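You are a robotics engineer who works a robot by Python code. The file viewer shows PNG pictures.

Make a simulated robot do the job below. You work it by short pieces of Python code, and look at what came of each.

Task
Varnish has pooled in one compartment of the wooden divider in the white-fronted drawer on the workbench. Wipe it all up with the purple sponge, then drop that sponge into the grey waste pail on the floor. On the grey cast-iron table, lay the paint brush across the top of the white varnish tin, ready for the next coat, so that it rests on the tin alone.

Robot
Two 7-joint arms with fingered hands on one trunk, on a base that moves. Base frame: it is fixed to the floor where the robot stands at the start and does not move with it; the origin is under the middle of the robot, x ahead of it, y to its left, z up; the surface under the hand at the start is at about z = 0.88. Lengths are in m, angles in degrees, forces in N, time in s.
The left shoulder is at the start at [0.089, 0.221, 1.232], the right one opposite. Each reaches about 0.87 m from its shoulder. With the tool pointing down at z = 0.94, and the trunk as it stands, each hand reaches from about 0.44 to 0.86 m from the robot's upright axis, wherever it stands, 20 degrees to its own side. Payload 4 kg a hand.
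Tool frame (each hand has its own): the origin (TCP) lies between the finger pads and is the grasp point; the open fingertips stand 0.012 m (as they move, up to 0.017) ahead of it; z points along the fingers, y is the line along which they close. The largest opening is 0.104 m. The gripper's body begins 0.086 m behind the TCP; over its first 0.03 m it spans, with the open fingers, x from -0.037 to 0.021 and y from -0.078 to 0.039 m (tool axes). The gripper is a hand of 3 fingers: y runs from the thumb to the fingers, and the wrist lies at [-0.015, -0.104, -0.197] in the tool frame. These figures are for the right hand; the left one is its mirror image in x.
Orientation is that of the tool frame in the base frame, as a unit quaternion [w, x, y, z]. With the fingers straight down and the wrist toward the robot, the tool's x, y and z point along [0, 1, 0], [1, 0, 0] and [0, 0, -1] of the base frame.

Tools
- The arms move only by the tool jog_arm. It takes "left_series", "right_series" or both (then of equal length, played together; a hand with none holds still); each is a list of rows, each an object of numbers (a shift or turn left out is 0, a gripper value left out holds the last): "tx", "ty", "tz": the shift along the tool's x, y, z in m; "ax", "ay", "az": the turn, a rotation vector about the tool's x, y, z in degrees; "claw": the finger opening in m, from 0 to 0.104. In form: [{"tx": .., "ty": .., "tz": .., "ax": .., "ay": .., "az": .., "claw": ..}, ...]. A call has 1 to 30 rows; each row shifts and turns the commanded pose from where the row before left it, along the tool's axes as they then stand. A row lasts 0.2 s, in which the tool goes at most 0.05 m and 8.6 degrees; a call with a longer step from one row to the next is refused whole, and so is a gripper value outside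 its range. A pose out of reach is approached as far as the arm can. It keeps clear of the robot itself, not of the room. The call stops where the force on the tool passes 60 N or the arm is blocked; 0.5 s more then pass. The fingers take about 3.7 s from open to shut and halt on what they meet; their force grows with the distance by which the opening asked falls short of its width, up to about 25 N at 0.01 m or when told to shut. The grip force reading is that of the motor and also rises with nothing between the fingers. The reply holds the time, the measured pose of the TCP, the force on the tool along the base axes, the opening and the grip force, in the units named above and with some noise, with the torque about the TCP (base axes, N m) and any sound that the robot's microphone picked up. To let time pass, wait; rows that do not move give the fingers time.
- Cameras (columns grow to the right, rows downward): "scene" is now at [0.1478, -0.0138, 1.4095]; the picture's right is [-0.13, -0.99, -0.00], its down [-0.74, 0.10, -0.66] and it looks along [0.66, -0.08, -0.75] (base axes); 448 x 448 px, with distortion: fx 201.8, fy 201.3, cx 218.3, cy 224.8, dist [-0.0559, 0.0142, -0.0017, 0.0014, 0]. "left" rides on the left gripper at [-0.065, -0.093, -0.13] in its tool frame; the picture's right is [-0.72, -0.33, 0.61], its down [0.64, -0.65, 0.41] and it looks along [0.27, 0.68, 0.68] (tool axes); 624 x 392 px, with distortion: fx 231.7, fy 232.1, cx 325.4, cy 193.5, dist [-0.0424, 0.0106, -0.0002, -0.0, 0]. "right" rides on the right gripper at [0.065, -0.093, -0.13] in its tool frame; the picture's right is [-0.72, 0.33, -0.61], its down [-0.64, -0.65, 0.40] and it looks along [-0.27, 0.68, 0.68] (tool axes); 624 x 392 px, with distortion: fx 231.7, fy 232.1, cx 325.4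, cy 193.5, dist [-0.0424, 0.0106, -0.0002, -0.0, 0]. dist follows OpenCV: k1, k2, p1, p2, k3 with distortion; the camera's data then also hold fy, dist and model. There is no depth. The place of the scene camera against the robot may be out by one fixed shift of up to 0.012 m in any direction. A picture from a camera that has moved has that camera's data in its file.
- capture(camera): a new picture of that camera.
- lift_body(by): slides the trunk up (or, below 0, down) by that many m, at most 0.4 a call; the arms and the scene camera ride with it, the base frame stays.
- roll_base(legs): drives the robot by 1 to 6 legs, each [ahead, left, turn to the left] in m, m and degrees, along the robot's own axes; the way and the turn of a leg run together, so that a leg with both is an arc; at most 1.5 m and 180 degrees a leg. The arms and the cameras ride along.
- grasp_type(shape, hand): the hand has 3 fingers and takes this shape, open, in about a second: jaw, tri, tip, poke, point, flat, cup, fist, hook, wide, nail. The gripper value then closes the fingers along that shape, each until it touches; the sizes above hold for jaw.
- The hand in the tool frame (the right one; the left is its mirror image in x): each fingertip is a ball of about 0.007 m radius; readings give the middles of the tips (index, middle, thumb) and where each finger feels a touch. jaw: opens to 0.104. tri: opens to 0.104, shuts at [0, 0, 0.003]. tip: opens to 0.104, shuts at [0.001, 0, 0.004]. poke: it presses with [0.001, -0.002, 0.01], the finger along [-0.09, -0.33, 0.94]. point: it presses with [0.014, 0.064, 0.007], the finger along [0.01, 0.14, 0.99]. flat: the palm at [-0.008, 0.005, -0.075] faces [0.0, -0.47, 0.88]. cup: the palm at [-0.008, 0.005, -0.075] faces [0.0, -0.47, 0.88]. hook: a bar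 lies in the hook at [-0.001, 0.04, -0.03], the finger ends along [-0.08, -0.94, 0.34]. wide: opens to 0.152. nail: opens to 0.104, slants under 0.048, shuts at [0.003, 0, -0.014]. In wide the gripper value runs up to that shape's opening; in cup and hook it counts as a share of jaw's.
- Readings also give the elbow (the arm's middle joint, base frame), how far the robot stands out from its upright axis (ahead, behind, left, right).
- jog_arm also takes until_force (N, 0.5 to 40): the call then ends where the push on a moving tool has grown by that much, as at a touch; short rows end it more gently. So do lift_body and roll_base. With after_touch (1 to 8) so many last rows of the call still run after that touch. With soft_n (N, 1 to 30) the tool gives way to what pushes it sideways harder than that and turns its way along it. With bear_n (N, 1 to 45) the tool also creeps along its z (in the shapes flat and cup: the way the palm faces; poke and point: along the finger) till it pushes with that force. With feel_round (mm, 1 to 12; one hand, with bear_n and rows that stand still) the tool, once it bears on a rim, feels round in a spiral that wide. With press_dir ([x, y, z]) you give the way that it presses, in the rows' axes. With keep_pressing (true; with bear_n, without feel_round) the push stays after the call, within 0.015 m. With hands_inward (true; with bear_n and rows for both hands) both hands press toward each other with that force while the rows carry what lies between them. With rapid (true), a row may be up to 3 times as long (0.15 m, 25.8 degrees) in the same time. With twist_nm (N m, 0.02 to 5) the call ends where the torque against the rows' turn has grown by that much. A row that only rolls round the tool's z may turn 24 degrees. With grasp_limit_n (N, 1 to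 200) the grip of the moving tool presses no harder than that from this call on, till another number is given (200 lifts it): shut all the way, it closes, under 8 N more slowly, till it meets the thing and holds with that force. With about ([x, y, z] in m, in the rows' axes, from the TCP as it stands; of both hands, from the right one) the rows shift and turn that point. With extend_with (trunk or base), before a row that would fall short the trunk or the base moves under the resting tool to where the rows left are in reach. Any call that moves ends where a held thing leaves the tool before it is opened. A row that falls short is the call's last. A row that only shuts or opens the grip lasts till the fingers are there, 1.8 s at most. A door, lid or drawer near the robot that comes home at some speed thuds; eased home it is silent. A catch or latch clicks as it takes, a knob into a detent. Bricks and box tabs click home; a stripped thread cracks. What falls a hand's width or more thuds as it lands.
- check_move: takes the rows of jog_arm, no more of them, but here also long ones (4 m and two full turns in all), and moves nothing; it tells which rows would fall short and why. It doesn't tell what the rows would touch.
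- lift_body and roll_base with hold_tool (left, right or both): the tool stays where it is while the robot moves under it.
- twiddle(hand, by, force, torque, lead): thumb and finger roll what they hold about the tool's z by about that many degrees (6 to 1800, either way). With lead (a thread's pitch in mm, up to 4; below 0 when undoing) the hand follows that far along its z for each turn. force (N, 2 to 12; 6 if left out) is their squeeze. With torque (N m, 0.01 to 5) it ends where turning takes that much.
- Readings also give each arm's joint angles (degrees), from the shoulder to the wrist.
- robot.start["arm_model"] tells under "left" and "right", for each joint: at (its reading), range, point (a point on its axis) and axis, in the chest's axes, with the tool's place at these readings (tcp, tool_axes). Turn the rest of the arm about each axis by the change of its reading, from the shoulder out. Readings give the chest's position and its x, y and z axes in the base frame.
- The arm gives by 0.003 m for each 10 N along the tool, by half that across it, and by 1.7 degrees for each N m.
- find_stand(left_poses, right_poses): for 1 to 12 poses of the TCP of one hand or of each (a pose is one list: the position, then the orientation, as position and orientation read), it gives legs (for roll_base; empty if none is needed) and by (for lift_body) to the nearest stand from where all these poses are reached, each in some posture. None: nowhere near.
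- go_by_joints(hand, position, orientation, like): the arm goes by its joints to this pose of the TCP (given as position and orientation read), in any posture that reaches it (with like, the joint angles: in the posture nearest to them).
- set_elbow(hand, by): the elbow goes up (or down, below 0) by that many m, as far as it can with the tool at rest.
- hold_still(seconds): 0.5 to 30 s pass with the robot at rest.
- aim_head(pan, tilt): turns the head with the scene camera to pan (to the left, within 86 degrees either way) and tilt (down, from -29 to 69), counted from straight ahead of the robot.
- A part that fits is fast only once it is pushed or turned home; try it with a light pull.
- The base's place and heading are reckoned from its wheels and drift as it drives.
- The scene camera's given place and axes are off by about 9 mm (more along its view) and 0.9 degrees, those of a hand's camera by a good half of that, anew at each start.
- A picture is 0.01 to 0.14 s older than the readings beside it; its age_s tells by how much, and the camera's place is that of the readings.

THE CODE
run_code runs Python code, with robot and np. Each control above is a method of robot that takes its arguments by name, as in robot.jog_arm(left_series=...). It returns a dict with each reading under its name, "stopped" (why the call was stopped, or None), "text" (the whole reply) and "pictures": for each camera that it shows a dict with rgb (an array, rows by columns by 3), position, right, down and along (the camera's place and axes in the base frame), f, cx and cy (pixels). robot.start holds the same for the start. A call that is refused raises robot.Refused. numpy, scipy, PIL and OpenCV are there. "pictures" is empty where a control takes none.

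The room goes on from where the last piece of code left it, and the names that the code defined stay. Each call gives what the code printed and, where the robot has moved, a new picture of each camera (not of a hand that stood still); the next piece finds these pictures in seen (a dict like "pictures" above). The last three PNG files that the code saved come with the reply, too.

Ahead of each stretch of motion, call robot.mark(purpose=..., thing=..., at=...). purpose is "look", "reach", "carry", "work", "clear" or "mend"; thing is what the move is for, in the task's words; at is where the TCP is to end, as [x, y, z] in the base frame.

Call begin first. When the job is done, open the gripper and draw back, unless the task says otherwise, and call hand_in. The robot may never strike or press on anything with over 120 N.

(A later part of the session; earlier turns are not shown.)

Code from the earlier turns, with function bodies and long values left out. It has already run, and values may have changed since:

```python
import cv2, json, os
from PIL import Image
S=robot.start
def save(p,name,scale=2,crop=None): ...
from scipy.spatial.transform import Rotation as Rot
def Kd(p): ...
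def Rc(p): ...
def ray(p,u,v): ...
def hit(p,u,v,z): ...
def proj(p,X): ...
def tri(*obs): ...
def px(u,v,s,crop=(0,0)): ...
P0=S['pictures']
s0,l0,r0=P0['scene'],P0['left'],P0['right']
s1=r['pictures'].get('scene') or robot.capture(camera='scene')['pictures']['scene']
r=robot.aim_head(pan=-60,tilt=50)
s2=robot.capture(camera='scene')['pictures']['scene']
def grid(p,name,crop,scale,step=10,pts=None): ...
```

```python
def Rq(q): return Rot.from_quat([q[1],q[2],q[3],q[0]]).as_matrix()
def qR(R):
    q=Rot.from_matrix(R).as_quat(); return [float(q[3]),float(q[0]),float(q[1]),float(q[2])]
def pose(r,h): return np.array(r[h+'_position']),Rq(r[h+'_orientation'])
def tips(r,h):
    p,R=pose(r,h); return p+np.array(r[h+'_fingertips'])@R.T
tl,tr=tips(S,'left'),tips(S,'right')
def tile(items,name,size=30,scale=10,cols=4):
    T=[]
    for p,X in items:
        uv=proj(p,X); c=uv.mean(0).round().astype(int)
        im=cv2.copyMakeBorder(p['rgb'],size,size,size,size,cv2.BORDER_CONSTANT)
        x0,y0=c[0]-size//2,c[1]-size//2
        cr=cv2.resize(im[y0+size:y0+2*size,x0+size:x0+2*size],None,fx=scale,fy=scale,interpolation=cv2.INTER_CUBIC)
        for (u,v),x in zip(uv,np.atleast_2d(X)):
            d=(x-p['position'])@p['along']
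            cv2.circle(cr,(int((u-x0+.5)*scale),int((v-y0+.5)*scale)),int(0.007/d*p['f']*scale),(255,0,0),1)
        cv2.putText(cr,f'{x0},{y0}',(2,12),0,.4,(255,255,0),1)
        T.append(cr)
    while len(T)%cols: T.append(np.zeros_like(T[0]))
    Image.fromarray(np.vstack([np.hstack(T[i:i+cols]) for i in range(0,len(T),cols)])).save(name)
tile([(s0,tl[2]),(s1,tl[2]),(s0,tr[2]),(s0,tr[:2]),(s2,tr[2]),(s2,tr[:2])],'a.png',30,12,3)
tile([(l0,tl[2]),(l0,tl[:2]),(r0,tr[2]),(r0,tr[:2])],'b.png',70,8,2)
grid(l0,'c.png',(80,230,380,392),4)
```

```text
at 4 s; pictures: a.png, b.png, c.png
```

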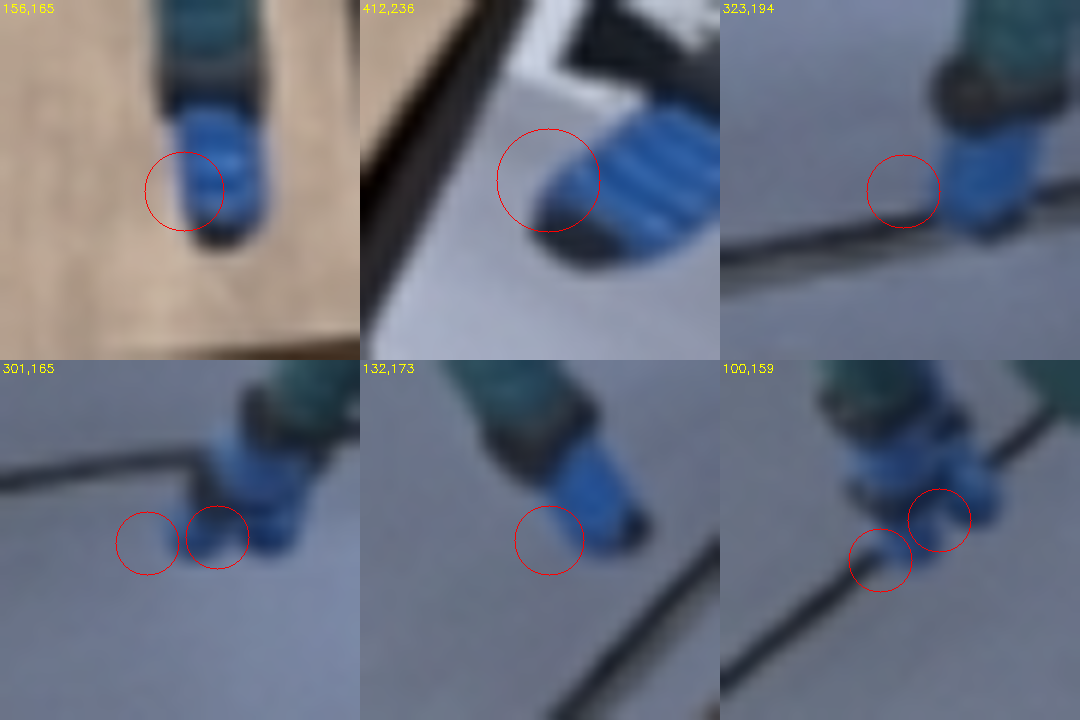

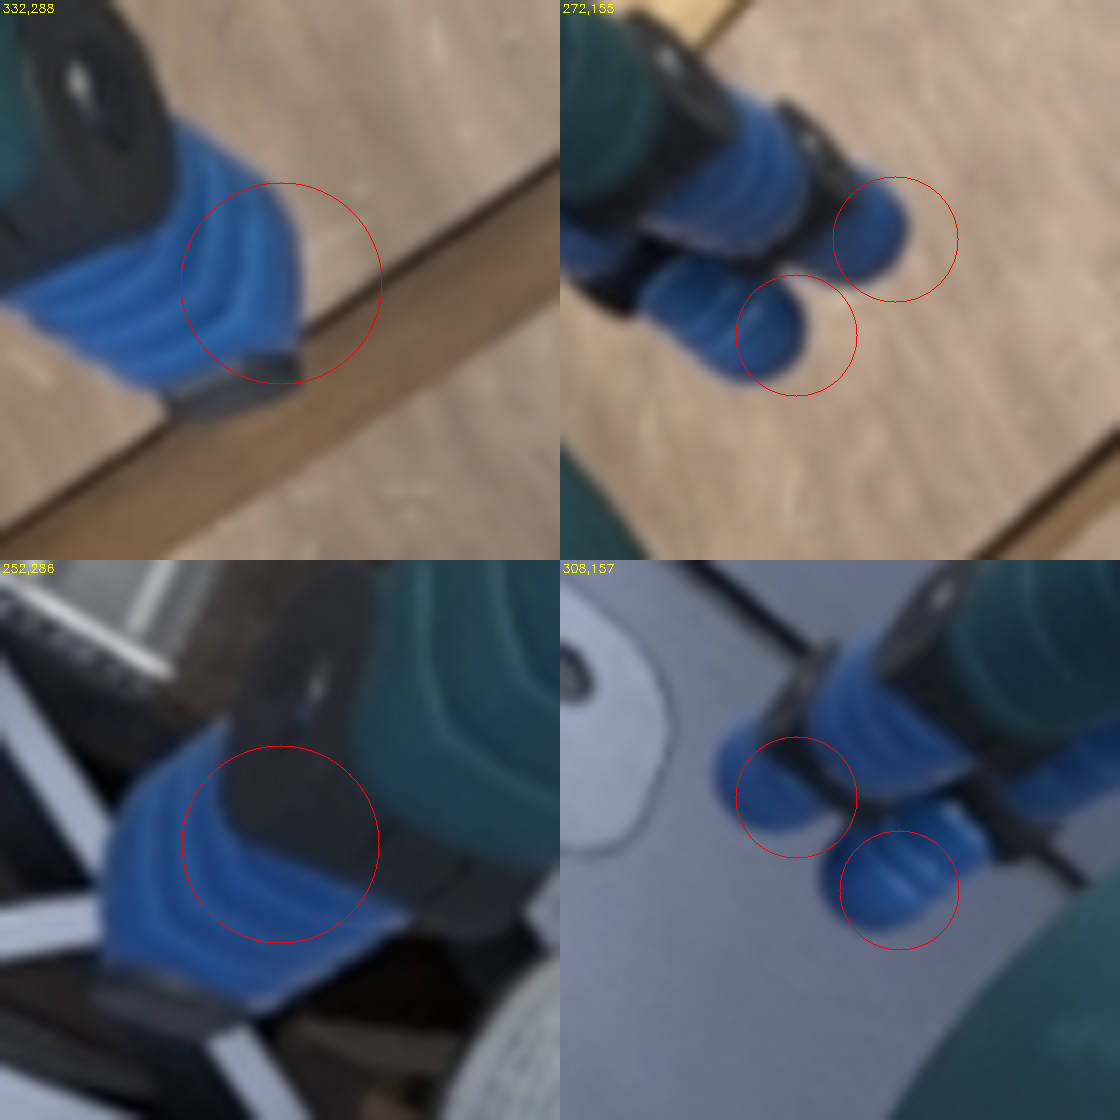

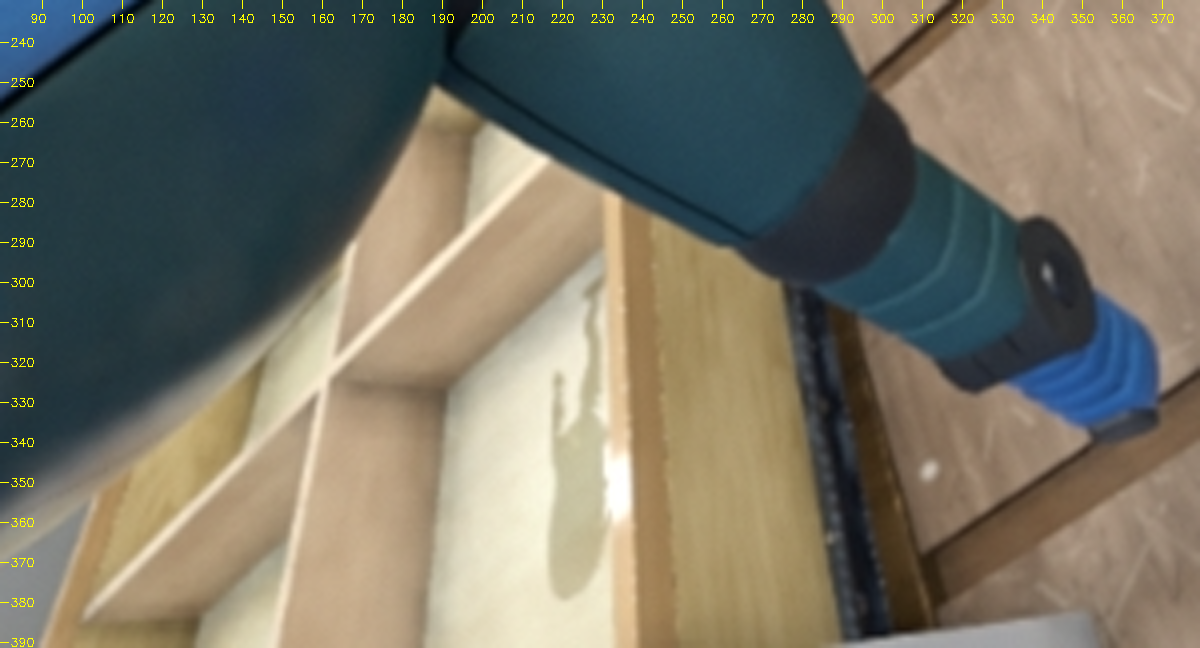

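```python
from scipy.optimize import least_squares
for p in (s0,s1,s2): p['cam']='scene'; p['hd']=0.
l0['cam']='left'; r0['cam']='right'
CAL={'scene':np.zeros(9),'left':np.zeros(6),'right':np.zeros(6)}
def cor(p,cal=None):
    c=(cal or CAL)[p['cam']]; q=dict(p); R=Rc(p)
    U,_,Vt=np.linalg.svd(R); R=U@Vt
    pos=np.array(p['position'])+R@c[3:6]
    if len(c)>6: pos=pos+Rot.from_euler('z',p.get('hd',0),degrees=True).apply(c[6:9])
    R2=R@Rot.from_rotvec(c[:3]).as_matrix()
    q['position']=pos;q['right'],q['down'],q['along']=R2.T
    return q
A=(200,200);B=(70,220);C=(0,150)
tie={ # name:(on table?, obs)
'A':(1,[(s0,px(836,570,3)),(l0,px(1077,127,2)),(r0,px(617,341,2)),(s2,px(306,602,3))]),
'B':(1,[(l0,px(848,359,2)),(r0,px(371,161,2)),(s2,px(119,782,3))]),
'C':(1,[(s0,px(660,560,8,A)),(s2,px(670,366,8,B)),(r0,px(510,742,5,C))]),
'D':(1,[(s0,px(742,726,8,A)),(s2,px(818,424,8,B)),(r0,px(172,1128,5,C))]),
'E':(1,[(s0,px(555,907,8,A)),(s2,px(788,697,8,B))]),
'F':(1,[(s0,px(248,1134,8,A)),(s2,px(697,1130,8,B))]),
'G':(1,[(s0,px(88,492,8,A)),(s2,px(108,772,8,B)),(l0,px(1046,655,2)),(s1,px(1113,1040,3))]),
'H':(1,[(s0,px(50,330,8,A)),(l0,px(944,551,2)),(r0,px(97,201,2)),(s2,px(185,911,3)),(s1,px(1145,971,3))]),
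'I':(1,[(s0,px(40,298,8,A)),(l0,px(925,530,2)),(r0,px(126,187,2)),(s2,px(174,903,3)),(s1,px(1152,958,3))]),
'J':(1,[(l0,px(755,359,2)),(r0,px(366,86,2)),(s0,px(580,577,3)),(s2,px(16,805,3))]),
'bh':(0,[(s0,px(607,310,8,A)),(s2,px(470,198,8,B)),(r0,px(928,384,5,C))]),
'spot':(0,[(l0,px(929,469,4,(80,230))),(s1,px(991,638,3))]),
'cross':(0,[(l0,px(328,371,4,(80,230))),(s1,px(790,453,3))]),
'fr':(0,[(s0,px(274,652,3)),(s1,px(938,654,3))]),
'frb':(0,[(s0,px(276,640,3)),(s1,px(948,645,3)),(l0,px(1090,612,4,(80,230)))]),
}
known=[(s0,tl[2],(173.8,181.6),1),(s1,tl[2],(430.7,253.4),1.5),(s0,tr[2],(344.4,210.2),1),(s0,tr[0],(316.9,178.7),.7),(s0,tr[1],(322.8,178.3),.7),
(s2,tr[2],(152.2,186),1),(s2,tr[0],(115.5,173.5),.7),(s2,tr[1],(120.5,170),.7),
(l0,tl[0],(307.75,182.6),1),(l0,tl[1],(295,194.75),1),(l0,tl[2],(358.4,326.2),3),
(r0,tr[0],(334.25,183.1),1),(r0,tr[1],(347.4,195.25),1),(r0,tr[2],(274.6,331.1),3)]
def ba(verbose=True):
    global CAL,ZT,PT
    names=list(tie)
    X0=[tri(*[(cor(p),*uv) for p,uv in tie[n][1]])[0] for n in names]
    def un(x): return {'scene':x[:9],'left':x[9:15],'right':x[15:21]},x[21],x[22:].reshape(-1,3)
    def f(x):
        cal,zt,X=un(x);res=[];cache={}
        def cc(p):
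            if id(p) not in cache: cache[id(p)]=cor(p,cal)
            return cache[id(p)]
        for n,Xi in zip(names,X):
            for p,uv in tie[n][1]: res+=list((proj(cc(p),Xi)[0]-uv)/.5)
            if tie[n][0]: res.append((Xi[2]-zt)/.0007)
        for p,Xk,uv,s in known: res+=list((proj(cc(p),Xk)[0]-uv)/s)
        res+=list(x[:3]/.012)+list(x[3:6]/.007)+list(x[6:9]/.006)+list(x[9:12]/.007)+list(x[12:15]/.004)+list(x[15:18]/.007)+list(x[18:21]/.004)
        return np.array(res)
    s=least_squares(f,np.r_[CAL['scene'],CAL['left'],CAL['right'],.88,np.ravel(X0)],loss='soft_l1',x_scale=.01)
    CAL,ZT,X=un(s.x);PT=dict(zip(names,X))
    if verbose:
        print(CAL,ZT,s.cost)
        for n in names: print(n,PT[n],[np.round(proj(cor(p),PT[n])[0]-uv,1).tolist() for p,uv in tie[n][1]])
        print([np.round(proj(cor(p),Xk)[0]-uv,1).tolist() for p,Xk,uv,s in known])
ba()
```

```text
{'scene': array([-0.0104,  0.0011,  0.0062, -0.0026,  0.0001,  0.0045,  0.0103,
        0.0029, -0.001 ]), 'left': array([-0.0108,  0.0067, -0.0073,  0.0032, -0.0018,  0.0006]), 'right': array([ 0.0097, -0.0072, -0.0012,  0.0043,  0.004 ,  0.0069])} 0.8814289301895769 280.0664537648239
A [ 0.7668 -0.3339  0.8814] [[0.0, -0.2], [0.0, -0.1], [0.0, -0.0], [-0.0, 0.4]]
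B [ 0.7255 -0.06    0.8818] [[-0.3, 0.3], [0.2, 0.3], [0.1, 0.2]]
C [ 0.4148 -0.2262  0.8814] [[-0.0, 0.4], [-0.2, -0.4], [-0.0, -0.0]]
D [ 0.3506 -0.2335  0.8817] [[0.1, 0.2], [0.4, 0.5], [0.0, -0.1]]
E [ 0.3028 -0.1537  0.8814] [[0.0, -0.0], [0.0, 0.0]]
F [ 0.2521 -0.0472  0.8814] [[0.0, 0.2], [-0.2, -0.1]]
G [ 0.4724 -0.025   0.8816] [[0.0, 0.0], [-0.1, 0.3], [0.4, -0.5], [-1.6, -0.1]]
H [ 0.5497 -0.0172  0.8811] [[-0.2, -0.0], [0.1, -0.7], [-0.3, -0.2], [0.4, -0.2], [0.1, -0.1]]
I [ 0.5672 -0.0154  0.8813] [[-0.1, -0.3], [0.0, 0.1], [-0.2, 0.6], [-0.6, -0.4], [0.3, -0.6]]
J [0.7968 0.0087 0.8812] [[0.2, 0.4], [0.1, -0.2], [0.5, 0.3], [-0.3, -0.5]]
bh [ 0.5174 -0.2368  0.897 ] [[0.2, -0.0], [0.1, 0.2], [0.0, -0.1]]
spot [0.5481 0.1919 1.0125] [[-0.3, -0.0], [0.0, 27.2]]
cross [0.808  0.7008 0.9856] [[0.1, 0.1], [0.0, -0.2]]
fr [0.5088 0.2423 1.0743] [[0.0, 0.1], [0.0, -0.1]]
frb [0.5335 0.2463 1.062 ] [[2.9, 0.3], [-0.2, 1.6], [-96.6, -0.1]]
[[-1.5, -1.1], [0.5, -2.2], [-0.8, -0.9], [0.2, -0.1], [0.3, -0.2], [-1.1, -0.2], [0.1, -0.1], [-0.0, -0.0], [0.4, 1.2], [0.8, 0.9], [-0.1, -2.6], [-0.0, 0.5], [0.2, 0.5], [3.2, -7.9]]
at 4 s; pictures: none, as the robot has not moved
```

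```python
del tie['spot']; tie['frb']=(0,tie['frb'][1][:2])
tie['frbot']=(0,[(s0,px(368,806,3)),(s1,px(865,803,3))])
known=[k for k in known if k[3]<3]
ba()
c0,c1,c2,cl,cr=[cor(p) for p in (s0,s1,s2,l0,r0)]
sp=[tri((c0,*px(487,477,8,A)),(c2,*px(462,426,8,B)),(cr,*px(360,415,5,C))),
tri((c0,*px(578,630,8,A)),(c2,*px(637,482,8,B)),(cr,*px(25,772,5,C))),
tri((c0,*px(307,735,8,A)),(c2,*px(476,783,8,B))),
tri((c0,*px(232,565,8,A)),(c2,*px(291,708,8,B)),(c1,*px(1152,1137,3)))]
for x in sp: print(x)
for z in (.905,.91,.915):
    Q=np.array([hit(c0,*px(*u,8,A),z) for u in [(487,477),(578,630),(307,735),(232,565)]]);print(z,Q.mean(0),np.linalg.norm(Q-np.roll(Q,1,0),axis=1))
print('drawer')
for n,u in dict(backleft=(727,354),frontleft=(530,391),divleft=(641,383),divback=(873,427),divfront=(690,486),cross=(790,453)).items(): print(n,hit(c1,*px(*u,3),.99))
print('front top left',hit(c1,*px(472,367,3),1.065),hit(c1,*px(938,654,3),1.065))
Cc=(80,230)
print('floor corner',[hit(cl,*px(446,388,4,Cc),z) for z in (.89,.9,.91)])
for u in [(570,600),(548,520),(556,372),(598,280),(603,500)]: print('pool',hit(cl,*px(*u,4,Cc),.9))
for u in [(603,195),(614,645),(650,212),(688,645)]: print('wall top',hit(cl,*px(*u,4,Cc),1.0))
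```

```text
{'scene': array([-0.0122,  0.0069,  0.0118, -0.0024, -0.0022,  0.0036,  0.0101,
        0.0079,  0.0001]), 'left': array([-0.0012,  0.004 , -0.0063,  0.0043,  0.0012,  0.0004]), 'right': array([ 0.0063, -0.0013,  0.0033,  0.0027,  0.0035,  0.0035])} 0.8828172329882696 18.523720319184115
A [ 0.7659 -0.3348  0.8826] [[-0.1, -0.3], [0.2, -0.2], [-0.1, -0.1], [-0.3, 0.3]]
B [ 0.7258 -0.0605  0.8832] [[-0.3, 0.3], [0.2, 0.3], [0.1, 0.3]]
C [ 0.4134 -0.2245  0.8828] [[0.0, 0.4], [-0.2, -0.4], [-0.0, -0.0]]
D [ 0.3492 -0.2313  0.8831] [[0.2, 0.2], [0.5, 0.5], [0.0, -0.1]]
E [ 0.302  -0.1509  0.8828] [[0.0, -0.1], [0.0, 0.1]]
F [ 0.2521 -0.0437  0.8828] [[0.1, 0.1], [-0.2, -0.0]]
G [ 0.4732 -0.0238  0.883 ] [[0.2, -0.1], [0.0, 0.1], [0.1, -0.2], [-1.3, -0.1]]
H [ 0.55   -0.0165  0.8825] [[-0.1, 0.0], [-0.0, -0.4], [-0.2, -0.2], [0.6, -0.2], [0.1, 0.0]]
I [ 0.5676 -0.0148  0.8827] [[0.1, -0.2], [-0.1, 0.4], [-0.1, 0.5], [-0.3, -0.4], [0.4, -0.5]]
J [0.7976 0.0078 0.8827] [[0.1, 0.4], [0.1, -0.2], [0.5, 0.2], [-0.3, -0.5]]
bh [ 0.516  -0.2358  0.8987] [[0.3, 0.0], [0.1, 0.2], [0.0, -0.1]]
cross [0.8121 0.6994 0.9867] [[-0.0, -0.0], [-0.0, 0.1]]
fr [0.513  0.2454 1.0749] [[0.0, 0.1], [0.0, -0.1]]
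frb [0.5228 0.2447 1.079 ] [[-0.1, -0.2], [-0.1, 0.2]]
frbot [0.4877 0.2401 0.879 ] [[-0.1, -0.4], [-0.2, 0.4]]
[[-0.5, 0.1], [0.6, -0.2], [-0.9, -0.8], [0.0, 0.2], [-0.0, 0.0], [-1.1, -0.1], [0.0, 0.3], [-0.1, 0.3], [-0.1, 0.2], [0.3, -0.0], [0.3, 0.5], [0.3, 0.2]]
(array([ 0.4445, -0.1639,  0.9078]), [0.0006, 0.0002, 0.0004])
(array([ 0.3811, -0.1785,  0.9065]), [0.001, 0.001, 0.0001])
(array([ 0.3602, -0.0813,  0.9041]), [0.0005, 0.0005])
(array([ 0.4243, -0.0682,  0.904 ]), [0.0002, 0.0007, 0.0009])
0.905 [ 0.4032 -0.1235  0.905 ] [0.0992 0.0642 0.1003 0.0652]
0.91 [ 0.4008 -0.1223  0.91  ] [0.0983 0.0635 0.0993 0.0645]
0.915 [ 0.3984 -0.1211  0.915 ] [0.0973 0.0629 0.0983 0.0639]
drawer
backleft [1.0274 1.1005 0.99  ]
frontleft [0.6034 1.1654 0.99  ]
divleft [0.7896 1.072  0.99  ]
divback [0.9882 0.6835 0.99  ]
divfront [0.619  0.7044 0.99  ]
cross [0.8072 0.6952 0.99  ]
front top left [0.4907 1.1331 1.065 ] [0.5239 0.2497 1.065 ]
floor corner [array([0.8142, 0.725 , 0.89  ]), array([0.8055, 0.7058, 0.9   ]), array([0.7968, 0.6867, 0.91  ])]
pool [0.6213 0.557  0.9   ]
pool [0.6697 0.5772 0.9   ]
pool [0.7535 0.5651 0.9   ]
pool [0.7917 0.5144 0.9   ]
pool [0.6596 0.5214 0.9   ]
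wall top [0.7512 0.365  1.    ]
wall top [0.558  0.3763 1.    ]
wall top [0.7207 0.3288 1.    ]
wall top [0.5441 0.3319 1.    ]
at 4 s; pictures: none, as the robot has not moved
```

```python
def ortho(p,z,xr,yr,res,step=None):
    xs=np.arange(xr[1],xr[0],-res);ys=np.arange(yr[1],yr[0],-res)
    X,Y=np.meshgrid(xs,ys,indexing='ij');Pw=np.stack([X,Y,np.full_like(X,z)],-1).reshape(-1,3)
    Xc=(Pw-p['position'])@Rc(p);d=Xc[:,2]
    x=Xc[:,0]/np.maximum(d,1e-6);y=Xc[:,1]/np.maximum(d,1e-6);r2=x*x+y*y;k1,k2,p1,p2,_=p['dist']
    bad=(d<=0.01)|(r2>4);r2=np.minimum(r2,5);g=1+k1*r2+k2*r2*r2
    u=p['f']*(x*g+2*p1*x*y+p2*(r2+2*x*x))+p['cx'];v=p['fy']*(y*g+p1*(r2+2*y*y)+2*p2*x*y)+p['cy']
    u[bad]=-10;v[bad]=-10
    im=cv2.remap(p['rgb'],u.reshape(X.shape).astype('f4'),v.reshape(X.shape).astype('f4'),cv2.INTER_CUBIC)
    if step:
        for a in np.arange(np.ceil(xr[0]/step)*step,xr[1],step):
            i=int(round((xr[1]-a)/res));cv2.putText(im,f'{a:.2f}',(0,i+4),0,.4,(255,0,0),1)
            for b in np.arange(np.ceil(yr[0]/step)*step,yr[1],step):
                j=int(round((yr[1]-b)/res));cv2.circle(im,(j,i),1,(255,0,0),-1)
        for b in np.arange(np.ceil(yr[0]/step)*step,yr[1],step):
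            j=int(round((yr[1]-b)/res));cv2.putText(im,f'{b:.2f}',(j-16,12),0,.4,(255,0,0),1)
    return im
Image.fromarray(np.hstack([ortho(c,0,(-1.5,1.5),(-1.5,2.5),.008,.5) for c in (c0,c1,c2)])).save('a.png')
def Rdown(yaw,lean=0,roll=0):
    # yaw: direction of tool y about base z; lean>0: fingers tip forward (away from wrist)
    R0=np.array([[0,1,0],[1,0,0],[0,0,-1.]]).T
    return Rot.from_euler('z',yaw,degrees=True).as_matrix()@R0@Rot.from_euler('x',-lean,degrees=True).as_matrix()@Rot.from_euler('y',roll,degrees=True).as_matrix()
def row(p0,R0,p1,R1,claw=None):
    t=R0.T@(np.array(p1)-p0);a=Rot.from_matrix(R0.T@R1).as_rotvec(degrees=True)
    d=dict(zip(('tx','ty','tz','ax','ay','az'),[float(v) for v in np.r_[t,a]]))
    if claw is not None: d['claw']=float(claw)
    return d
last=r
for h in ('left','right'):
    p,R=pose(last,h);Rg=Rdown(12.3)
    a=np.array([.4025,-.123,1.0]);b=np.array([.4025,-.123,.90])
    print(h,robot.check_move(**{h+'_series':[row(p,R,a,Rg),row(a,Rg,b,Rg)]})['text'])
    print(robot.find_stand(**{h+'_poses':[list(a)+qR(Rg),list(b)+qR(Rg)]})['text'])
```

```text
left every row is in reach
left fingertips at the last pose, as now bent (base frame): [[0.46, -0.116, 0.898], [0.457, -0.099, 0.897], [0.344, -0.135, 0.899]]
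legs: []
by: 0.0
right right hand would fall short: row 1, 2 (row 1: joint 4, 6 at its end (1 is at the shoulder); short by 0.085 m and 4.0 degrees; another posture of the arm reaches the last pose; with extend_with the robot looks for a place from which the rows are in reach)
right fingertips at the last pose, as now bent (base frame): [[0.458, -0.104, 0.897], [0.462, -0.121, 0.897], [0.345, -0.135, 0.898]]
legs: []
by: 0.0
at 4 s; pictures: scene, a.png
```

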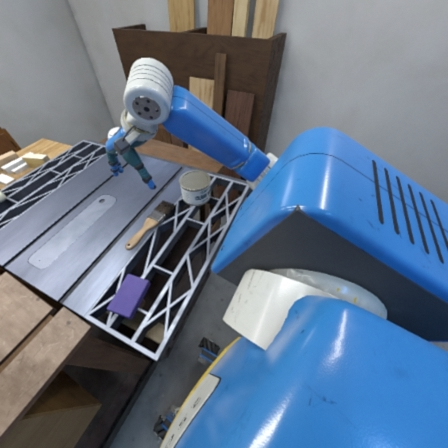

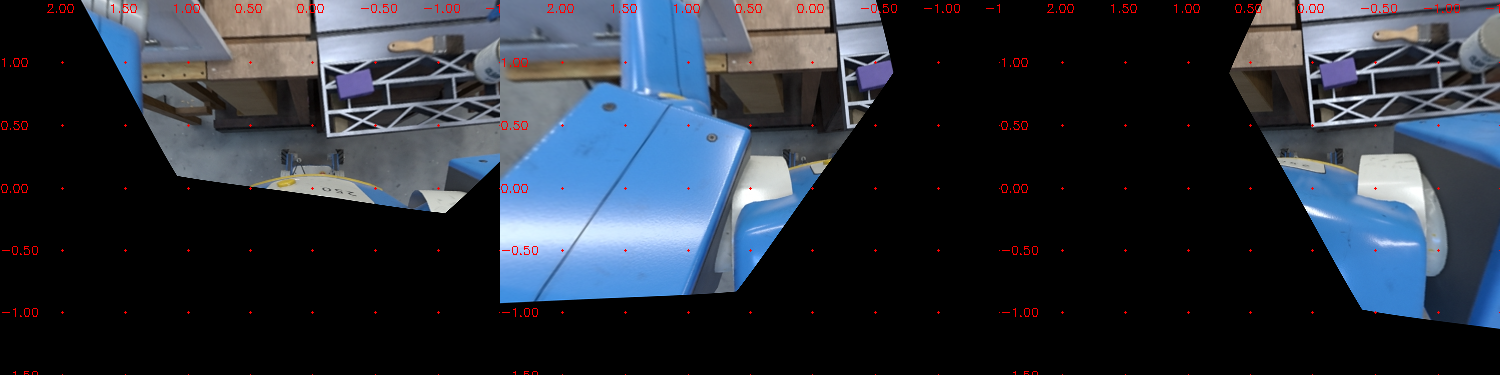

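```python
from scipy.spatial.transform import Slerp
from scipy.ndimage import gaussian_filter1d
def plan(p0,R0,wps,step=.04,astep=7.,blend=.04,nmin=2):
    P=[np.array(p0,float)]+[np.array(w[0],float) for w in wps];Rs=[R0]+[w[1] for w in wps]
    L=[max(np.linalg.norm(P[i+1]-P[i]),np.degrees(Rot.from_matrix(Rs[i].T@Rs[i+1]).magnitude())/astep*step,1e-5) for i in range(len(wps))]
    s=np.r_[0,np.cumsum(L)];N=400;ss=np.linspace(0,s[-1],N)
    X=np.stack([np.interp(ss,s,[p[k] for p in P]) for k in range(3)],1)
    if len(wps)>1 and blend>0:
        E=np.vstack([2*X[0]-X[:0:-1],X,2*X[-1]-X[-2::-1]])
        X=gaussian_filter1d(E,max(blend/2/s[-1]*N,.1),axis=0)[N-1:2*N-1]
    sl=Slerp(s,Rot.from_matrix(Rs))
    n=nmin
    while True:
        w=np.minimum(1,np.minimum(np.arange(n)+.8,n-np.arange(n)-.3)/2.2)
        if s[-1]*w.max()/w.sum()<=step: break
        n+=1
    t=np.clip(np.cumsum(w)/w.sum()*s[-1],0,s[-1])
    return [(np.array([np.interp(a,ss,X[:,k]) for k in range(3)]),sl(a).as_matrix()) for a in t]
def torows(p0,R0,ps,claw=None):
    out=[]
    for p,R in ps: out.append(row(p0,R0,p,R,claw));p0,R0=p,R
    return out
def brief(r,h):
    print('stopped:',r['stopped'],'| t',r['t'])
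    for k in r:
        if k.startswith(h) or k in('robot x, y, heading','stands out','trunk travel left (down, up)') or (k not in S and not k.startswith(('left','right'))): print(' ',k,r[k])
def rows_for(h,wps,claw=None,**kw):
    p,R=pose(last,h);return torows(p,R,plan(p,R,wps,**kw),claw)
def chk(h,rows): return robot.check_move(**{h+'_series':rows})['text']
def jog(h,rows,quiet=False,**kw):
    global last
    last=robot.jog_arm(**{h+'_series':rows},**kw)
    if not quiet: brief(last,h)
    return last
def cap(c):
    p=robot.capture(camera=c)['pictures'][c];p['cam']=c;p['hd']=last['robot x, y, heading'][2];return p
Rg=Rdown(12.3);SP=np.array([.4025,-.123,.906])
rows=rows_for('left',[(SP+[.015,.015,.11],Rg),(SP+[0,0,.05],Rg)],claw=.088)
t=chk('left',rows);print(len(rows),t)
if t.startswith('every'):
    robot.mark(purpose='reach',thing='purple sponge',at=list(SP+[0,0,.05]))
    last=robot.aim_head(pan=-10,tilt=55)
    jog('left',rows)
    l1=cap('left');s3=cap('scene');r1=cap('right');st1=last
    Q=np.array([x[0] for x in sp])
    grid(l1,'a.png',(0,0,624,392),2,50,proj(cor(l1),Q))
    grid(s3,'b.png',(0,0,448,448),3,50,proj(cor(s3),Q))
```

```text
10 every row is in reach
left fingertips at the last pose, as now bent (base frame): [[0.46, -0.116, 0.954], [0.457, -0.099, 0.953], [0.344, -0.135, 0.955]]
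stopped: None | t 8.8
  left_position [0.4021, -0.1221, 0.9546]
  left_orientation [-0.001, 0.627, 0.779, 0.0]
  left_wrist_force [0.6, -0.3, 0.2]
  left_wrist_torque [0.01, -0.03, 0.0]
  left_opening 0.0884
  left_gripper_force 0.1
  left_shape jaw
  left_fingertips [[-0.0057, 0.0513, 0.0036], [0.0112, 0.0511, 0.0044], [0.0002, -0.0518, 0.0024]]
  left_joint angles [89.8, 12.6, -86.4, 111.2, 54.9, -101.6, 128.8]
  left_elbow [0.4061, 0.1675, 1.2245]
  left joints allow a turn about the tool's z of [90.0, -50.0]
  trunk travel left (down, up) [-0.635, 0.305]
  robot x, y, heading [-0.0031, -0.0016, -0.0]
  stands out [0.569, 0.306, 0.31, 0.578]
at 9 s; pictures: scene, left, a.png, b.png
```

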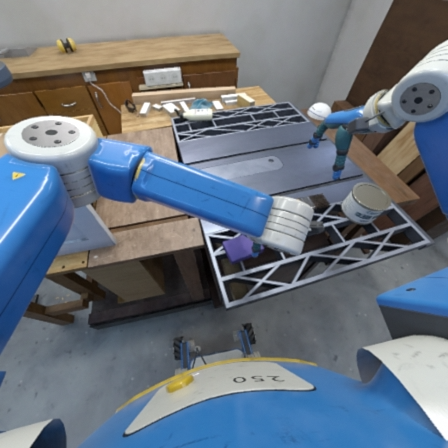

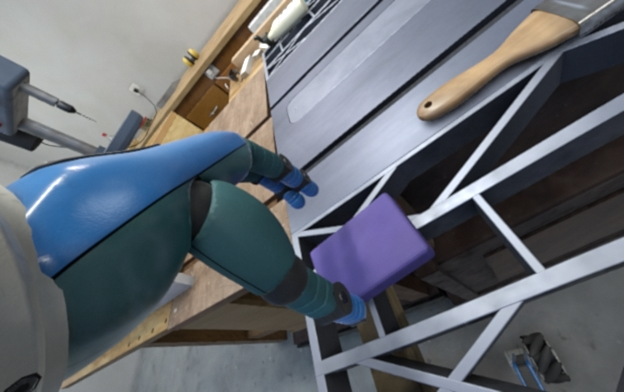

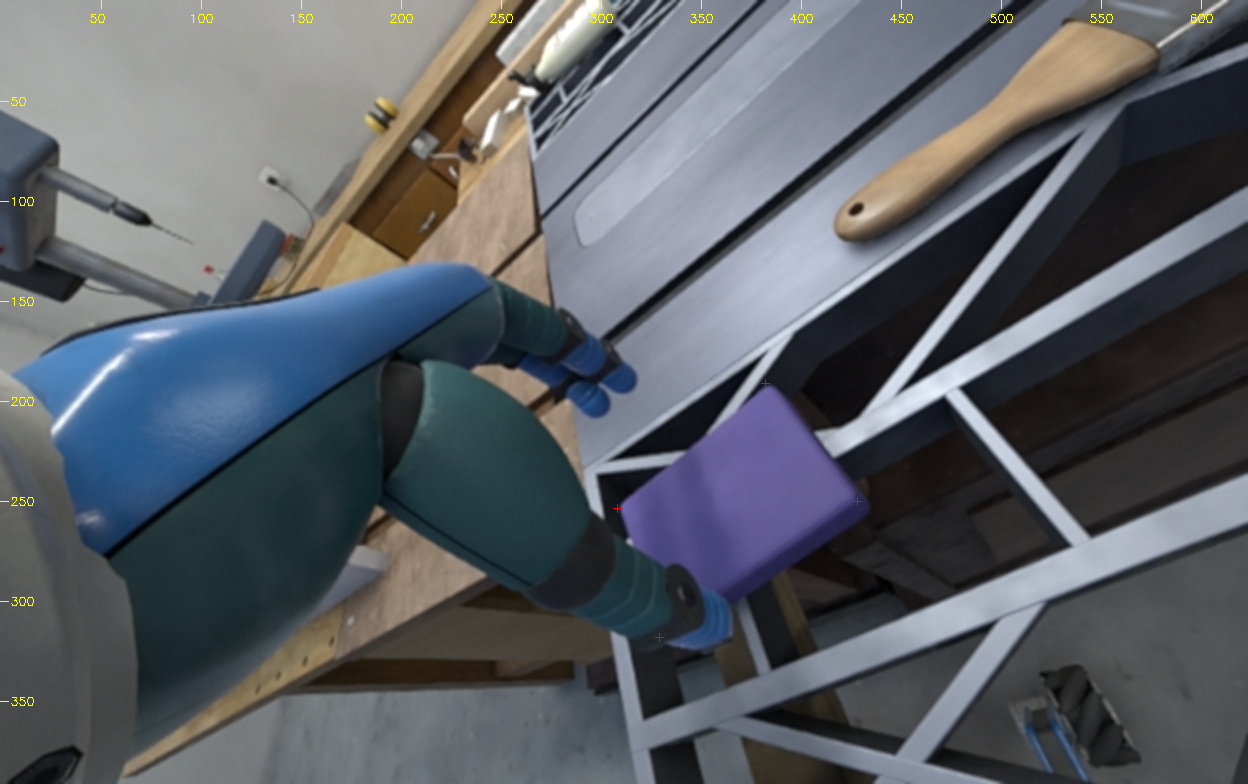

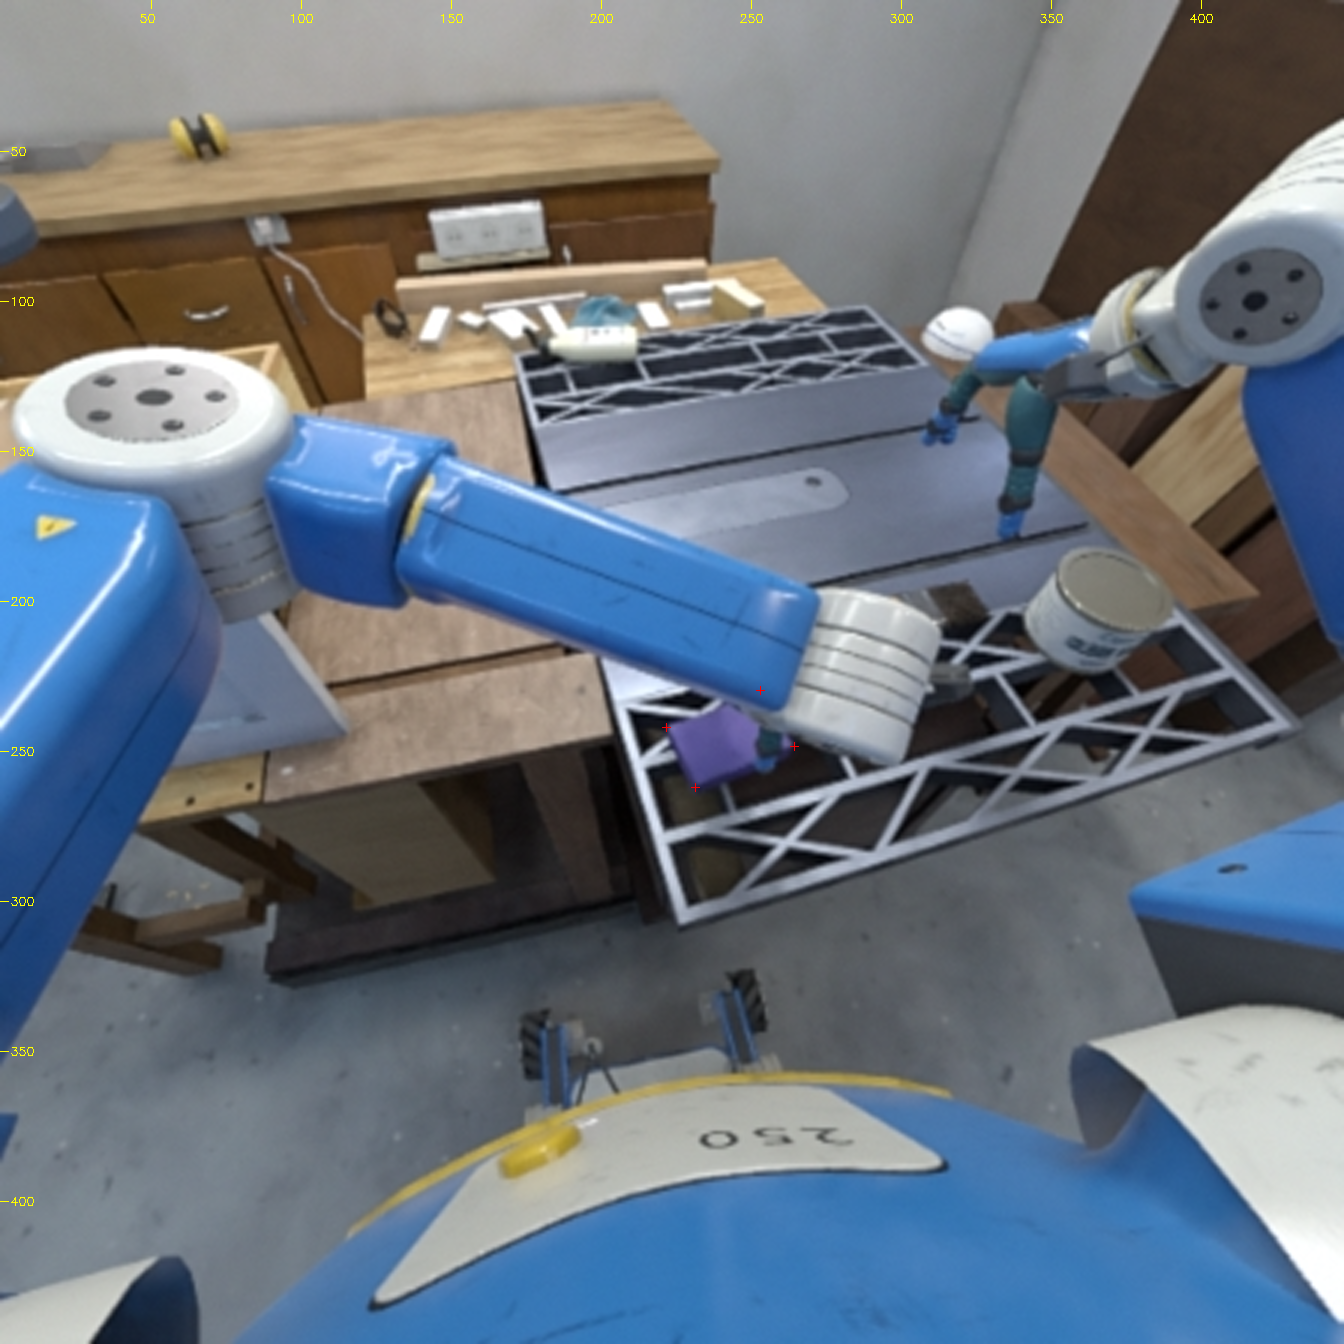

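```python
tie['C'][1].append((l1,px(952,391,2)));tie['D'][1].append((l1,px(1081,544,2)));tie['bh'][1].append((l1,px(856,208,2)));tie['G'][1].append((l1,px(584,468,2)))
tie['A'][1].append((s3,px(813,482,3)));tie['F'][1].append((s3,px(680,927,3)))
t1=tips(st1,'left')
known+= [(l1,t1[0],px(621,377,2),1),(l1,t1[1],px(594,402,2),1)]
ba()
def box(c,yaw,dx,dy,z0,z1):
    R=Rot.from_euler('z',yaw,degrees=True).as_matrix()
    return np.array([np.r_[c[:2],0]+R@[a*dx/2,b*dy/2,z] for z in (z0,z1) for a,b in((1,1),(1,-1),(-1,-1),(-1,1))])
def draw(p,name,crop,scale,lines,step=20):
    grid(p,name,crop,scale,step);im=np.array(Image.open(name))
    for L in lines:
        L=np.array(L);L=np.vstack([np.linspace(L[i],L[i+1],12) for i in range(len(L)-1)])
        uv=(proj(p,L)-crop[:2]+.5)*scale-.5
        cv2.polylines(im,[np.clip(uv,-5000,5000).round().astype(np.int32)],False,(255,0,0),1,cv2.LINE_AA)
    Image.fromarray(im).save(name)
def edges(b): return [b[[0,1,2,3,0]],b[[4,5,6,7,4]]]+[b[[i,i+4]] for i in range(4)]
draw(cor(l1),'a.png',(280,170,460,340),6,edges(box(SP,12.3,.065,.1,ZT,.908)))
```

```text
{'scene': array([-0.0094,  0.004 ,  0.009 , -0.0027, -0.0021,  0.0026,  0.0089,
        0.0062, -0.0016]), 'left': array([-0.0012, -0.0031, -0.0117,  0.0059,  0.0016,  0.0004]), 'right': array([0.009 , 0.0019, 0.0013, 0.0023, 0.0041, 0.0055])} 0.8787759731528006 24.674669790683204
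A [ 0.7723 -0.3366  0.8786] [[-0.1, -0.3], [0.3, -0.1], [-0.0, -0.1], [-0.2, 0.3], [-0.1, -0.3]]
B [ 0.7303 -0.0597  0.8791] [[-0.3, 0.3], [0.3, 0.3], [0.0, 0.3]]
C [ 0.4157 -0.2262  0.8792] [[-0.0, 0.4], [-0.2, -0.4], [0.5, 0.1], [-0.1, 0.6]]
D [ 0.351  -0.2324  0.8788] [[-0.2, 0.3], [0.3, 0.9], [-0.3, -0.4], [0.3, -0.3]]
E [ 0.3032 -0.1527  0.8788] [[0.1, -0.1], [0.0, 0.1]]
F [ 0.2522 -0.0453  0.8788] [[0.2, 0.2], [-0.0, -0.1], [-0.4, -0.1]]
G [ 0.475  -0.0244  0.8788] [[0.4, 0.0], [0.2, 0.0], [0.1, -0.5], [-1.2, 0.0], [-0.4, 0.1]]
H [ 0.5524 -0.0164  0.8785] [[-0.1, 0.1], [-0.1, -0.5], [-0.3, -0.1], [0.6, -0.2], [0.2, -0.0]]
I [ 0.5701 -0.0146  0.8787] [[0.1, -0.1], [-0.2, 0.2], [-0.2, 0.6], [-0.3, -0.4], [0.4, -0.5]]
J [0.8029 0.0095 0.8786] [[0.3, 0.3], [0.1, -0.3], [0.5, 0.3], [-0.5, -0.5]]
bh [ 0.518  -0.2372  0.8967] [[0.4, -0.1], [0.2, 0.1], [0.1, -0.0], [-0.1, 0.1]]
cross [0.8081 0.7007 0.9884] [[-0.0, -0.0], [-0.0, 0.1]]
fr [0.5114 0.2457 1.0745] [[0.0, 0.1], [0.0, -0.1]]
frb [0.5212 0.2451 1.0787] [[-0.1, -0.2], [-0.1, 0.2]]
frbot [0.4884 0.2416 0.8756] [[-0.1, -0.4], [-0.2, 0.4]]
[[-0.4, -0.4], [1.1, -0.8], [-0.9, -0.8], [0.1, 0.3], [0.1, 0.1], [-1.1, 0.1], [0.2, 0.4], [0.0, 0.4], [-0.2, -0.5], [0.3, -0.7], [0.1, 0.4], [0.2, 0.3], [-0.3, 0.5], [0.5, 0.6]]
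at 9 s; pictures: a.png
```

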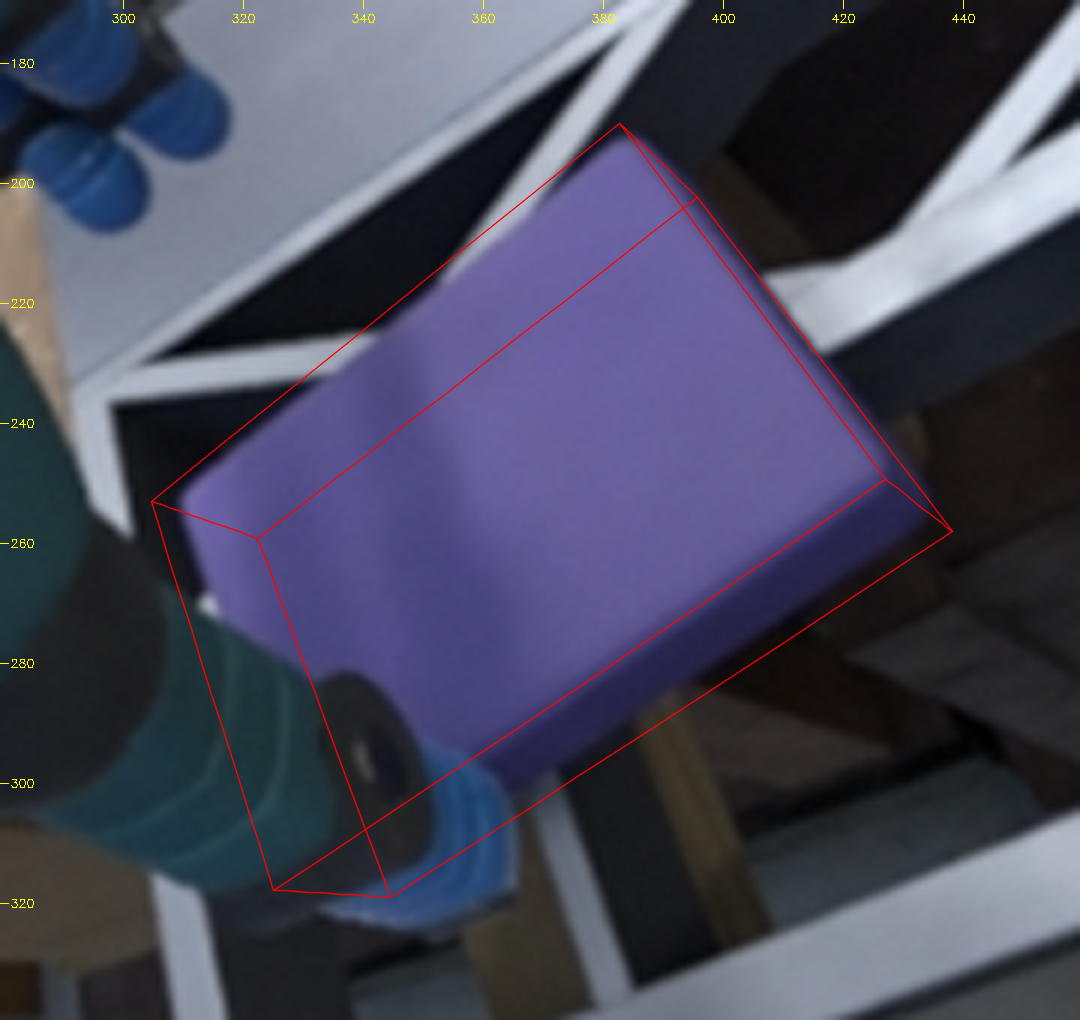

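```python
G=np.array([.404,-.1245,.898])
robot.mark(purpose='reach',thing='purple sponge',at=list(G))
rows=rows_for('left',[(G,Rg)],step=.02)+[{'claw':0.0}]
jog('left',rows,grasp_limit_n=14)
print(last['text'])
l2=cap('left');st2=last
grid(l2,'a.png',(220,130,480,370),4,20)
```

```text
stopped: None | t 14.6
  left_position [0.4052, -0.1251, 0.9002]
  left_orientation [0.0, 0.628, 0.778, 0.001]
  left_wrist_force [-0.1, -1.8, 3.5]
  left_wrist_torque [-0.02, 0.08, 0.0]
  left_opening 0.0139
  left_gripper_force 14.0
  left_shape jaw
  left_fingertips [[-0.0044, -0.0043, 0.0004], [0.0109, -0.0018, 0.0026], [-0.0011, -0.0336, 0.0029]]
  left_joint angles [88.8, 9.4, -94.3, 107.2, 51.6, -95.5, 132.3]
  left_elbow [0.4042, 0.1533, 1.2097]
  left joints allow a turn about the tool's z of [150.0, -60.0]
  trunk travel left (down, up) [-0.635, 0.305]
  robot x, y, heading [-0.0031, -0.0016, -0.0]
  stands out [0.569, 0.306, 0.309, 0.578]
t: 14.6
left_position: [0.4052, -0.1251, 0.9002]
left_orientation: [0.0, 0.628, 0.778, 0.001]
left_wrist_force: [-0.1, -1.8, 3.5]
left_wrist_torque: [-0.02, 0.08, 0.0]
left_opening: 0.0139
left_gripper_force: 14.0
left_shape: jaw
left_fingertips: [[-0.0044, -0.0043, 0.0004], [0.0109, -0.0018, 0.0026], [-0.0011, -0.0336, 0.0029]]
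left_joint angles: [88.8, 9.4, -94.3, 107.2, 51.6, -95.5, 132.3]
left_elbow: [0.4042, 0.1533, 1.2097]
right_position: [0.4921, -0.3229, 1.0983]
right_orientation: [-0.002, 0.707, 0.707, 0.0]
right_wrist_force: [-0.5, 0.1, 0.2]
right_wrist_torque: [0.04, -0.03, -0.02]
right_opening: 0.1039
right_gripper_force: 0.0
right_shape: jaw
right_fingertips: [[0.006, 0.0583, 0.0038], [-0.0109, 0.0588, 0.004], [0.0003, -0.0584, 0.0018]]
right_joint angles: [23.1, 59.9, 7.3, 127.6, 58.5, -101.8, 34.7]
right_elbow: [0.1982, -0.4935, 1.0945]
left joints allow a turn about the tool's z of: [150.0, -60.0]
trunk travel left (down, up): [-0.635, 0.305]
robot x, y, heading: [-0.0031, -0.0016, -0.0]
stands out: [0.569, 0.306, 0.309, 0.578]
chest position: [0.0039, -0.0033, 1.2188]
chest axes: [[1.0, 0.0, -0.002], [0.0, 1.0, 0.0023], [0.002, -0.0023, 1.0]]
head pan, tilt: [-10.0, 54.9]
at 15 s; pictures: scene, left, a.png
```

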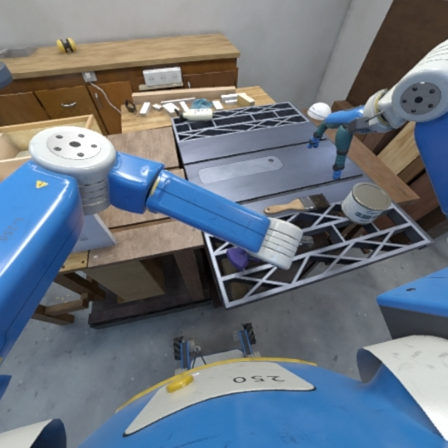

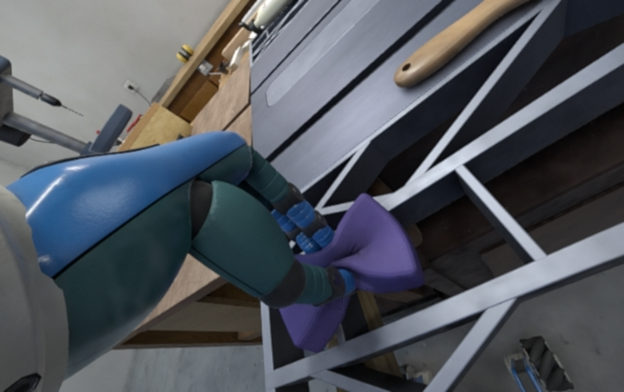

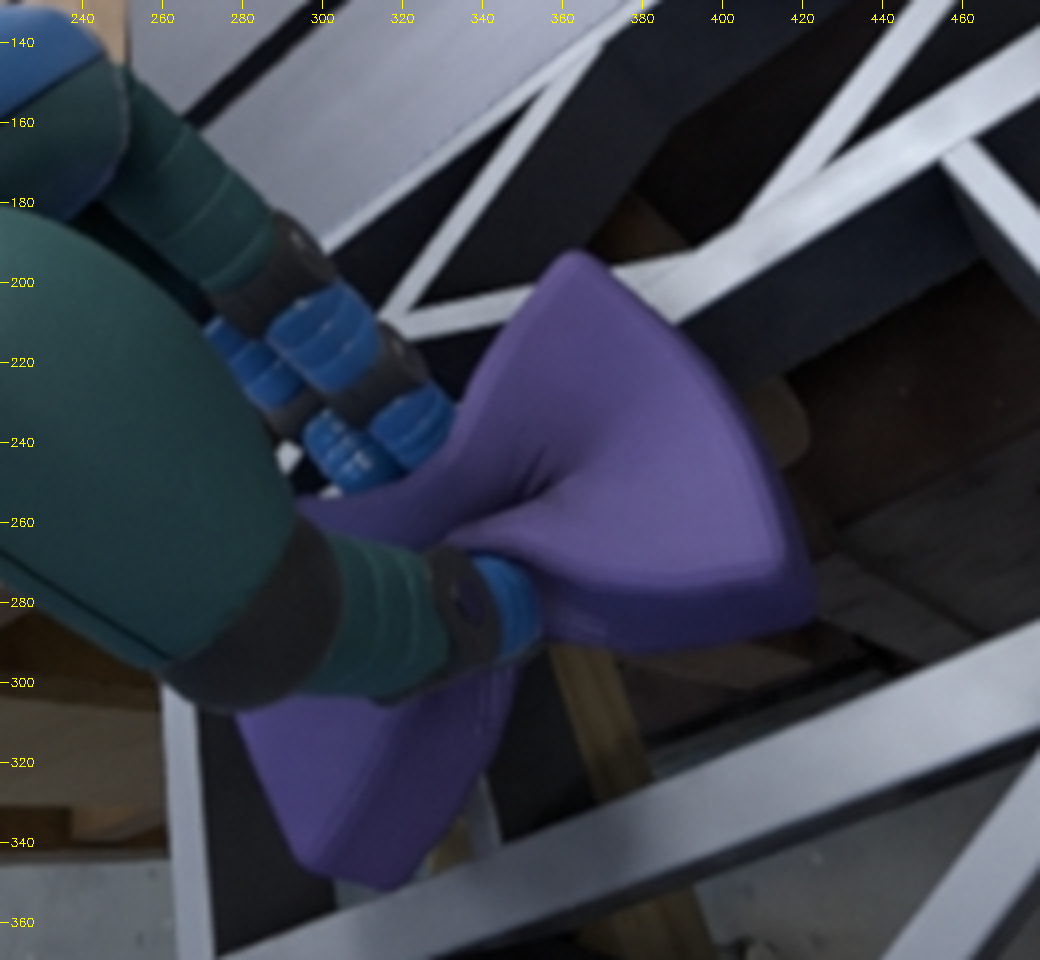

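```python
jog('left',[{'claw':0.034},{}])
l3=cap('left');st3=last
grid(l3,'a.png',(220,130,480,370),4,20)
```

```text
stopped: None | t 17.2
  left_position [0.4042, -0.1258, 0.9019]
  left_orientation [0.0, 0.627, 0.779, 0.001]
  left_wrist_force [1.2, -1.1, 2.7]
  left_mean force [0.51, -0.69, 2.28]
  left_wrist_torque [-0.03, 0.02, 0.02]
  left_opening 0.0344
  left_gripper_force 0.0
  left_shape jaw
  left_fingertips [[-0.0062, 0.0243, 0.0036], [0.0111, 0.0242, 0.0033], [0.0009, -0.0259, 0.0029]]
  left_joint angles [88.9, 9.4, -94.1, 107.1, 51.8, -95.7, 132.2]
  left_elbow [0.4042, 0.1533, 1.2097]
  left joints allow a turn about the tool's z of [140.0, -60.0]
  trunk travel left (down, up) [-0.634, 0.306]
  robot x, y, heading [-0.0031, -0.0016, -0.0]
  stands out [0.569, 0.306, 0.31, 0.578]
at 17 s; pictures: scene, left, a.png
```

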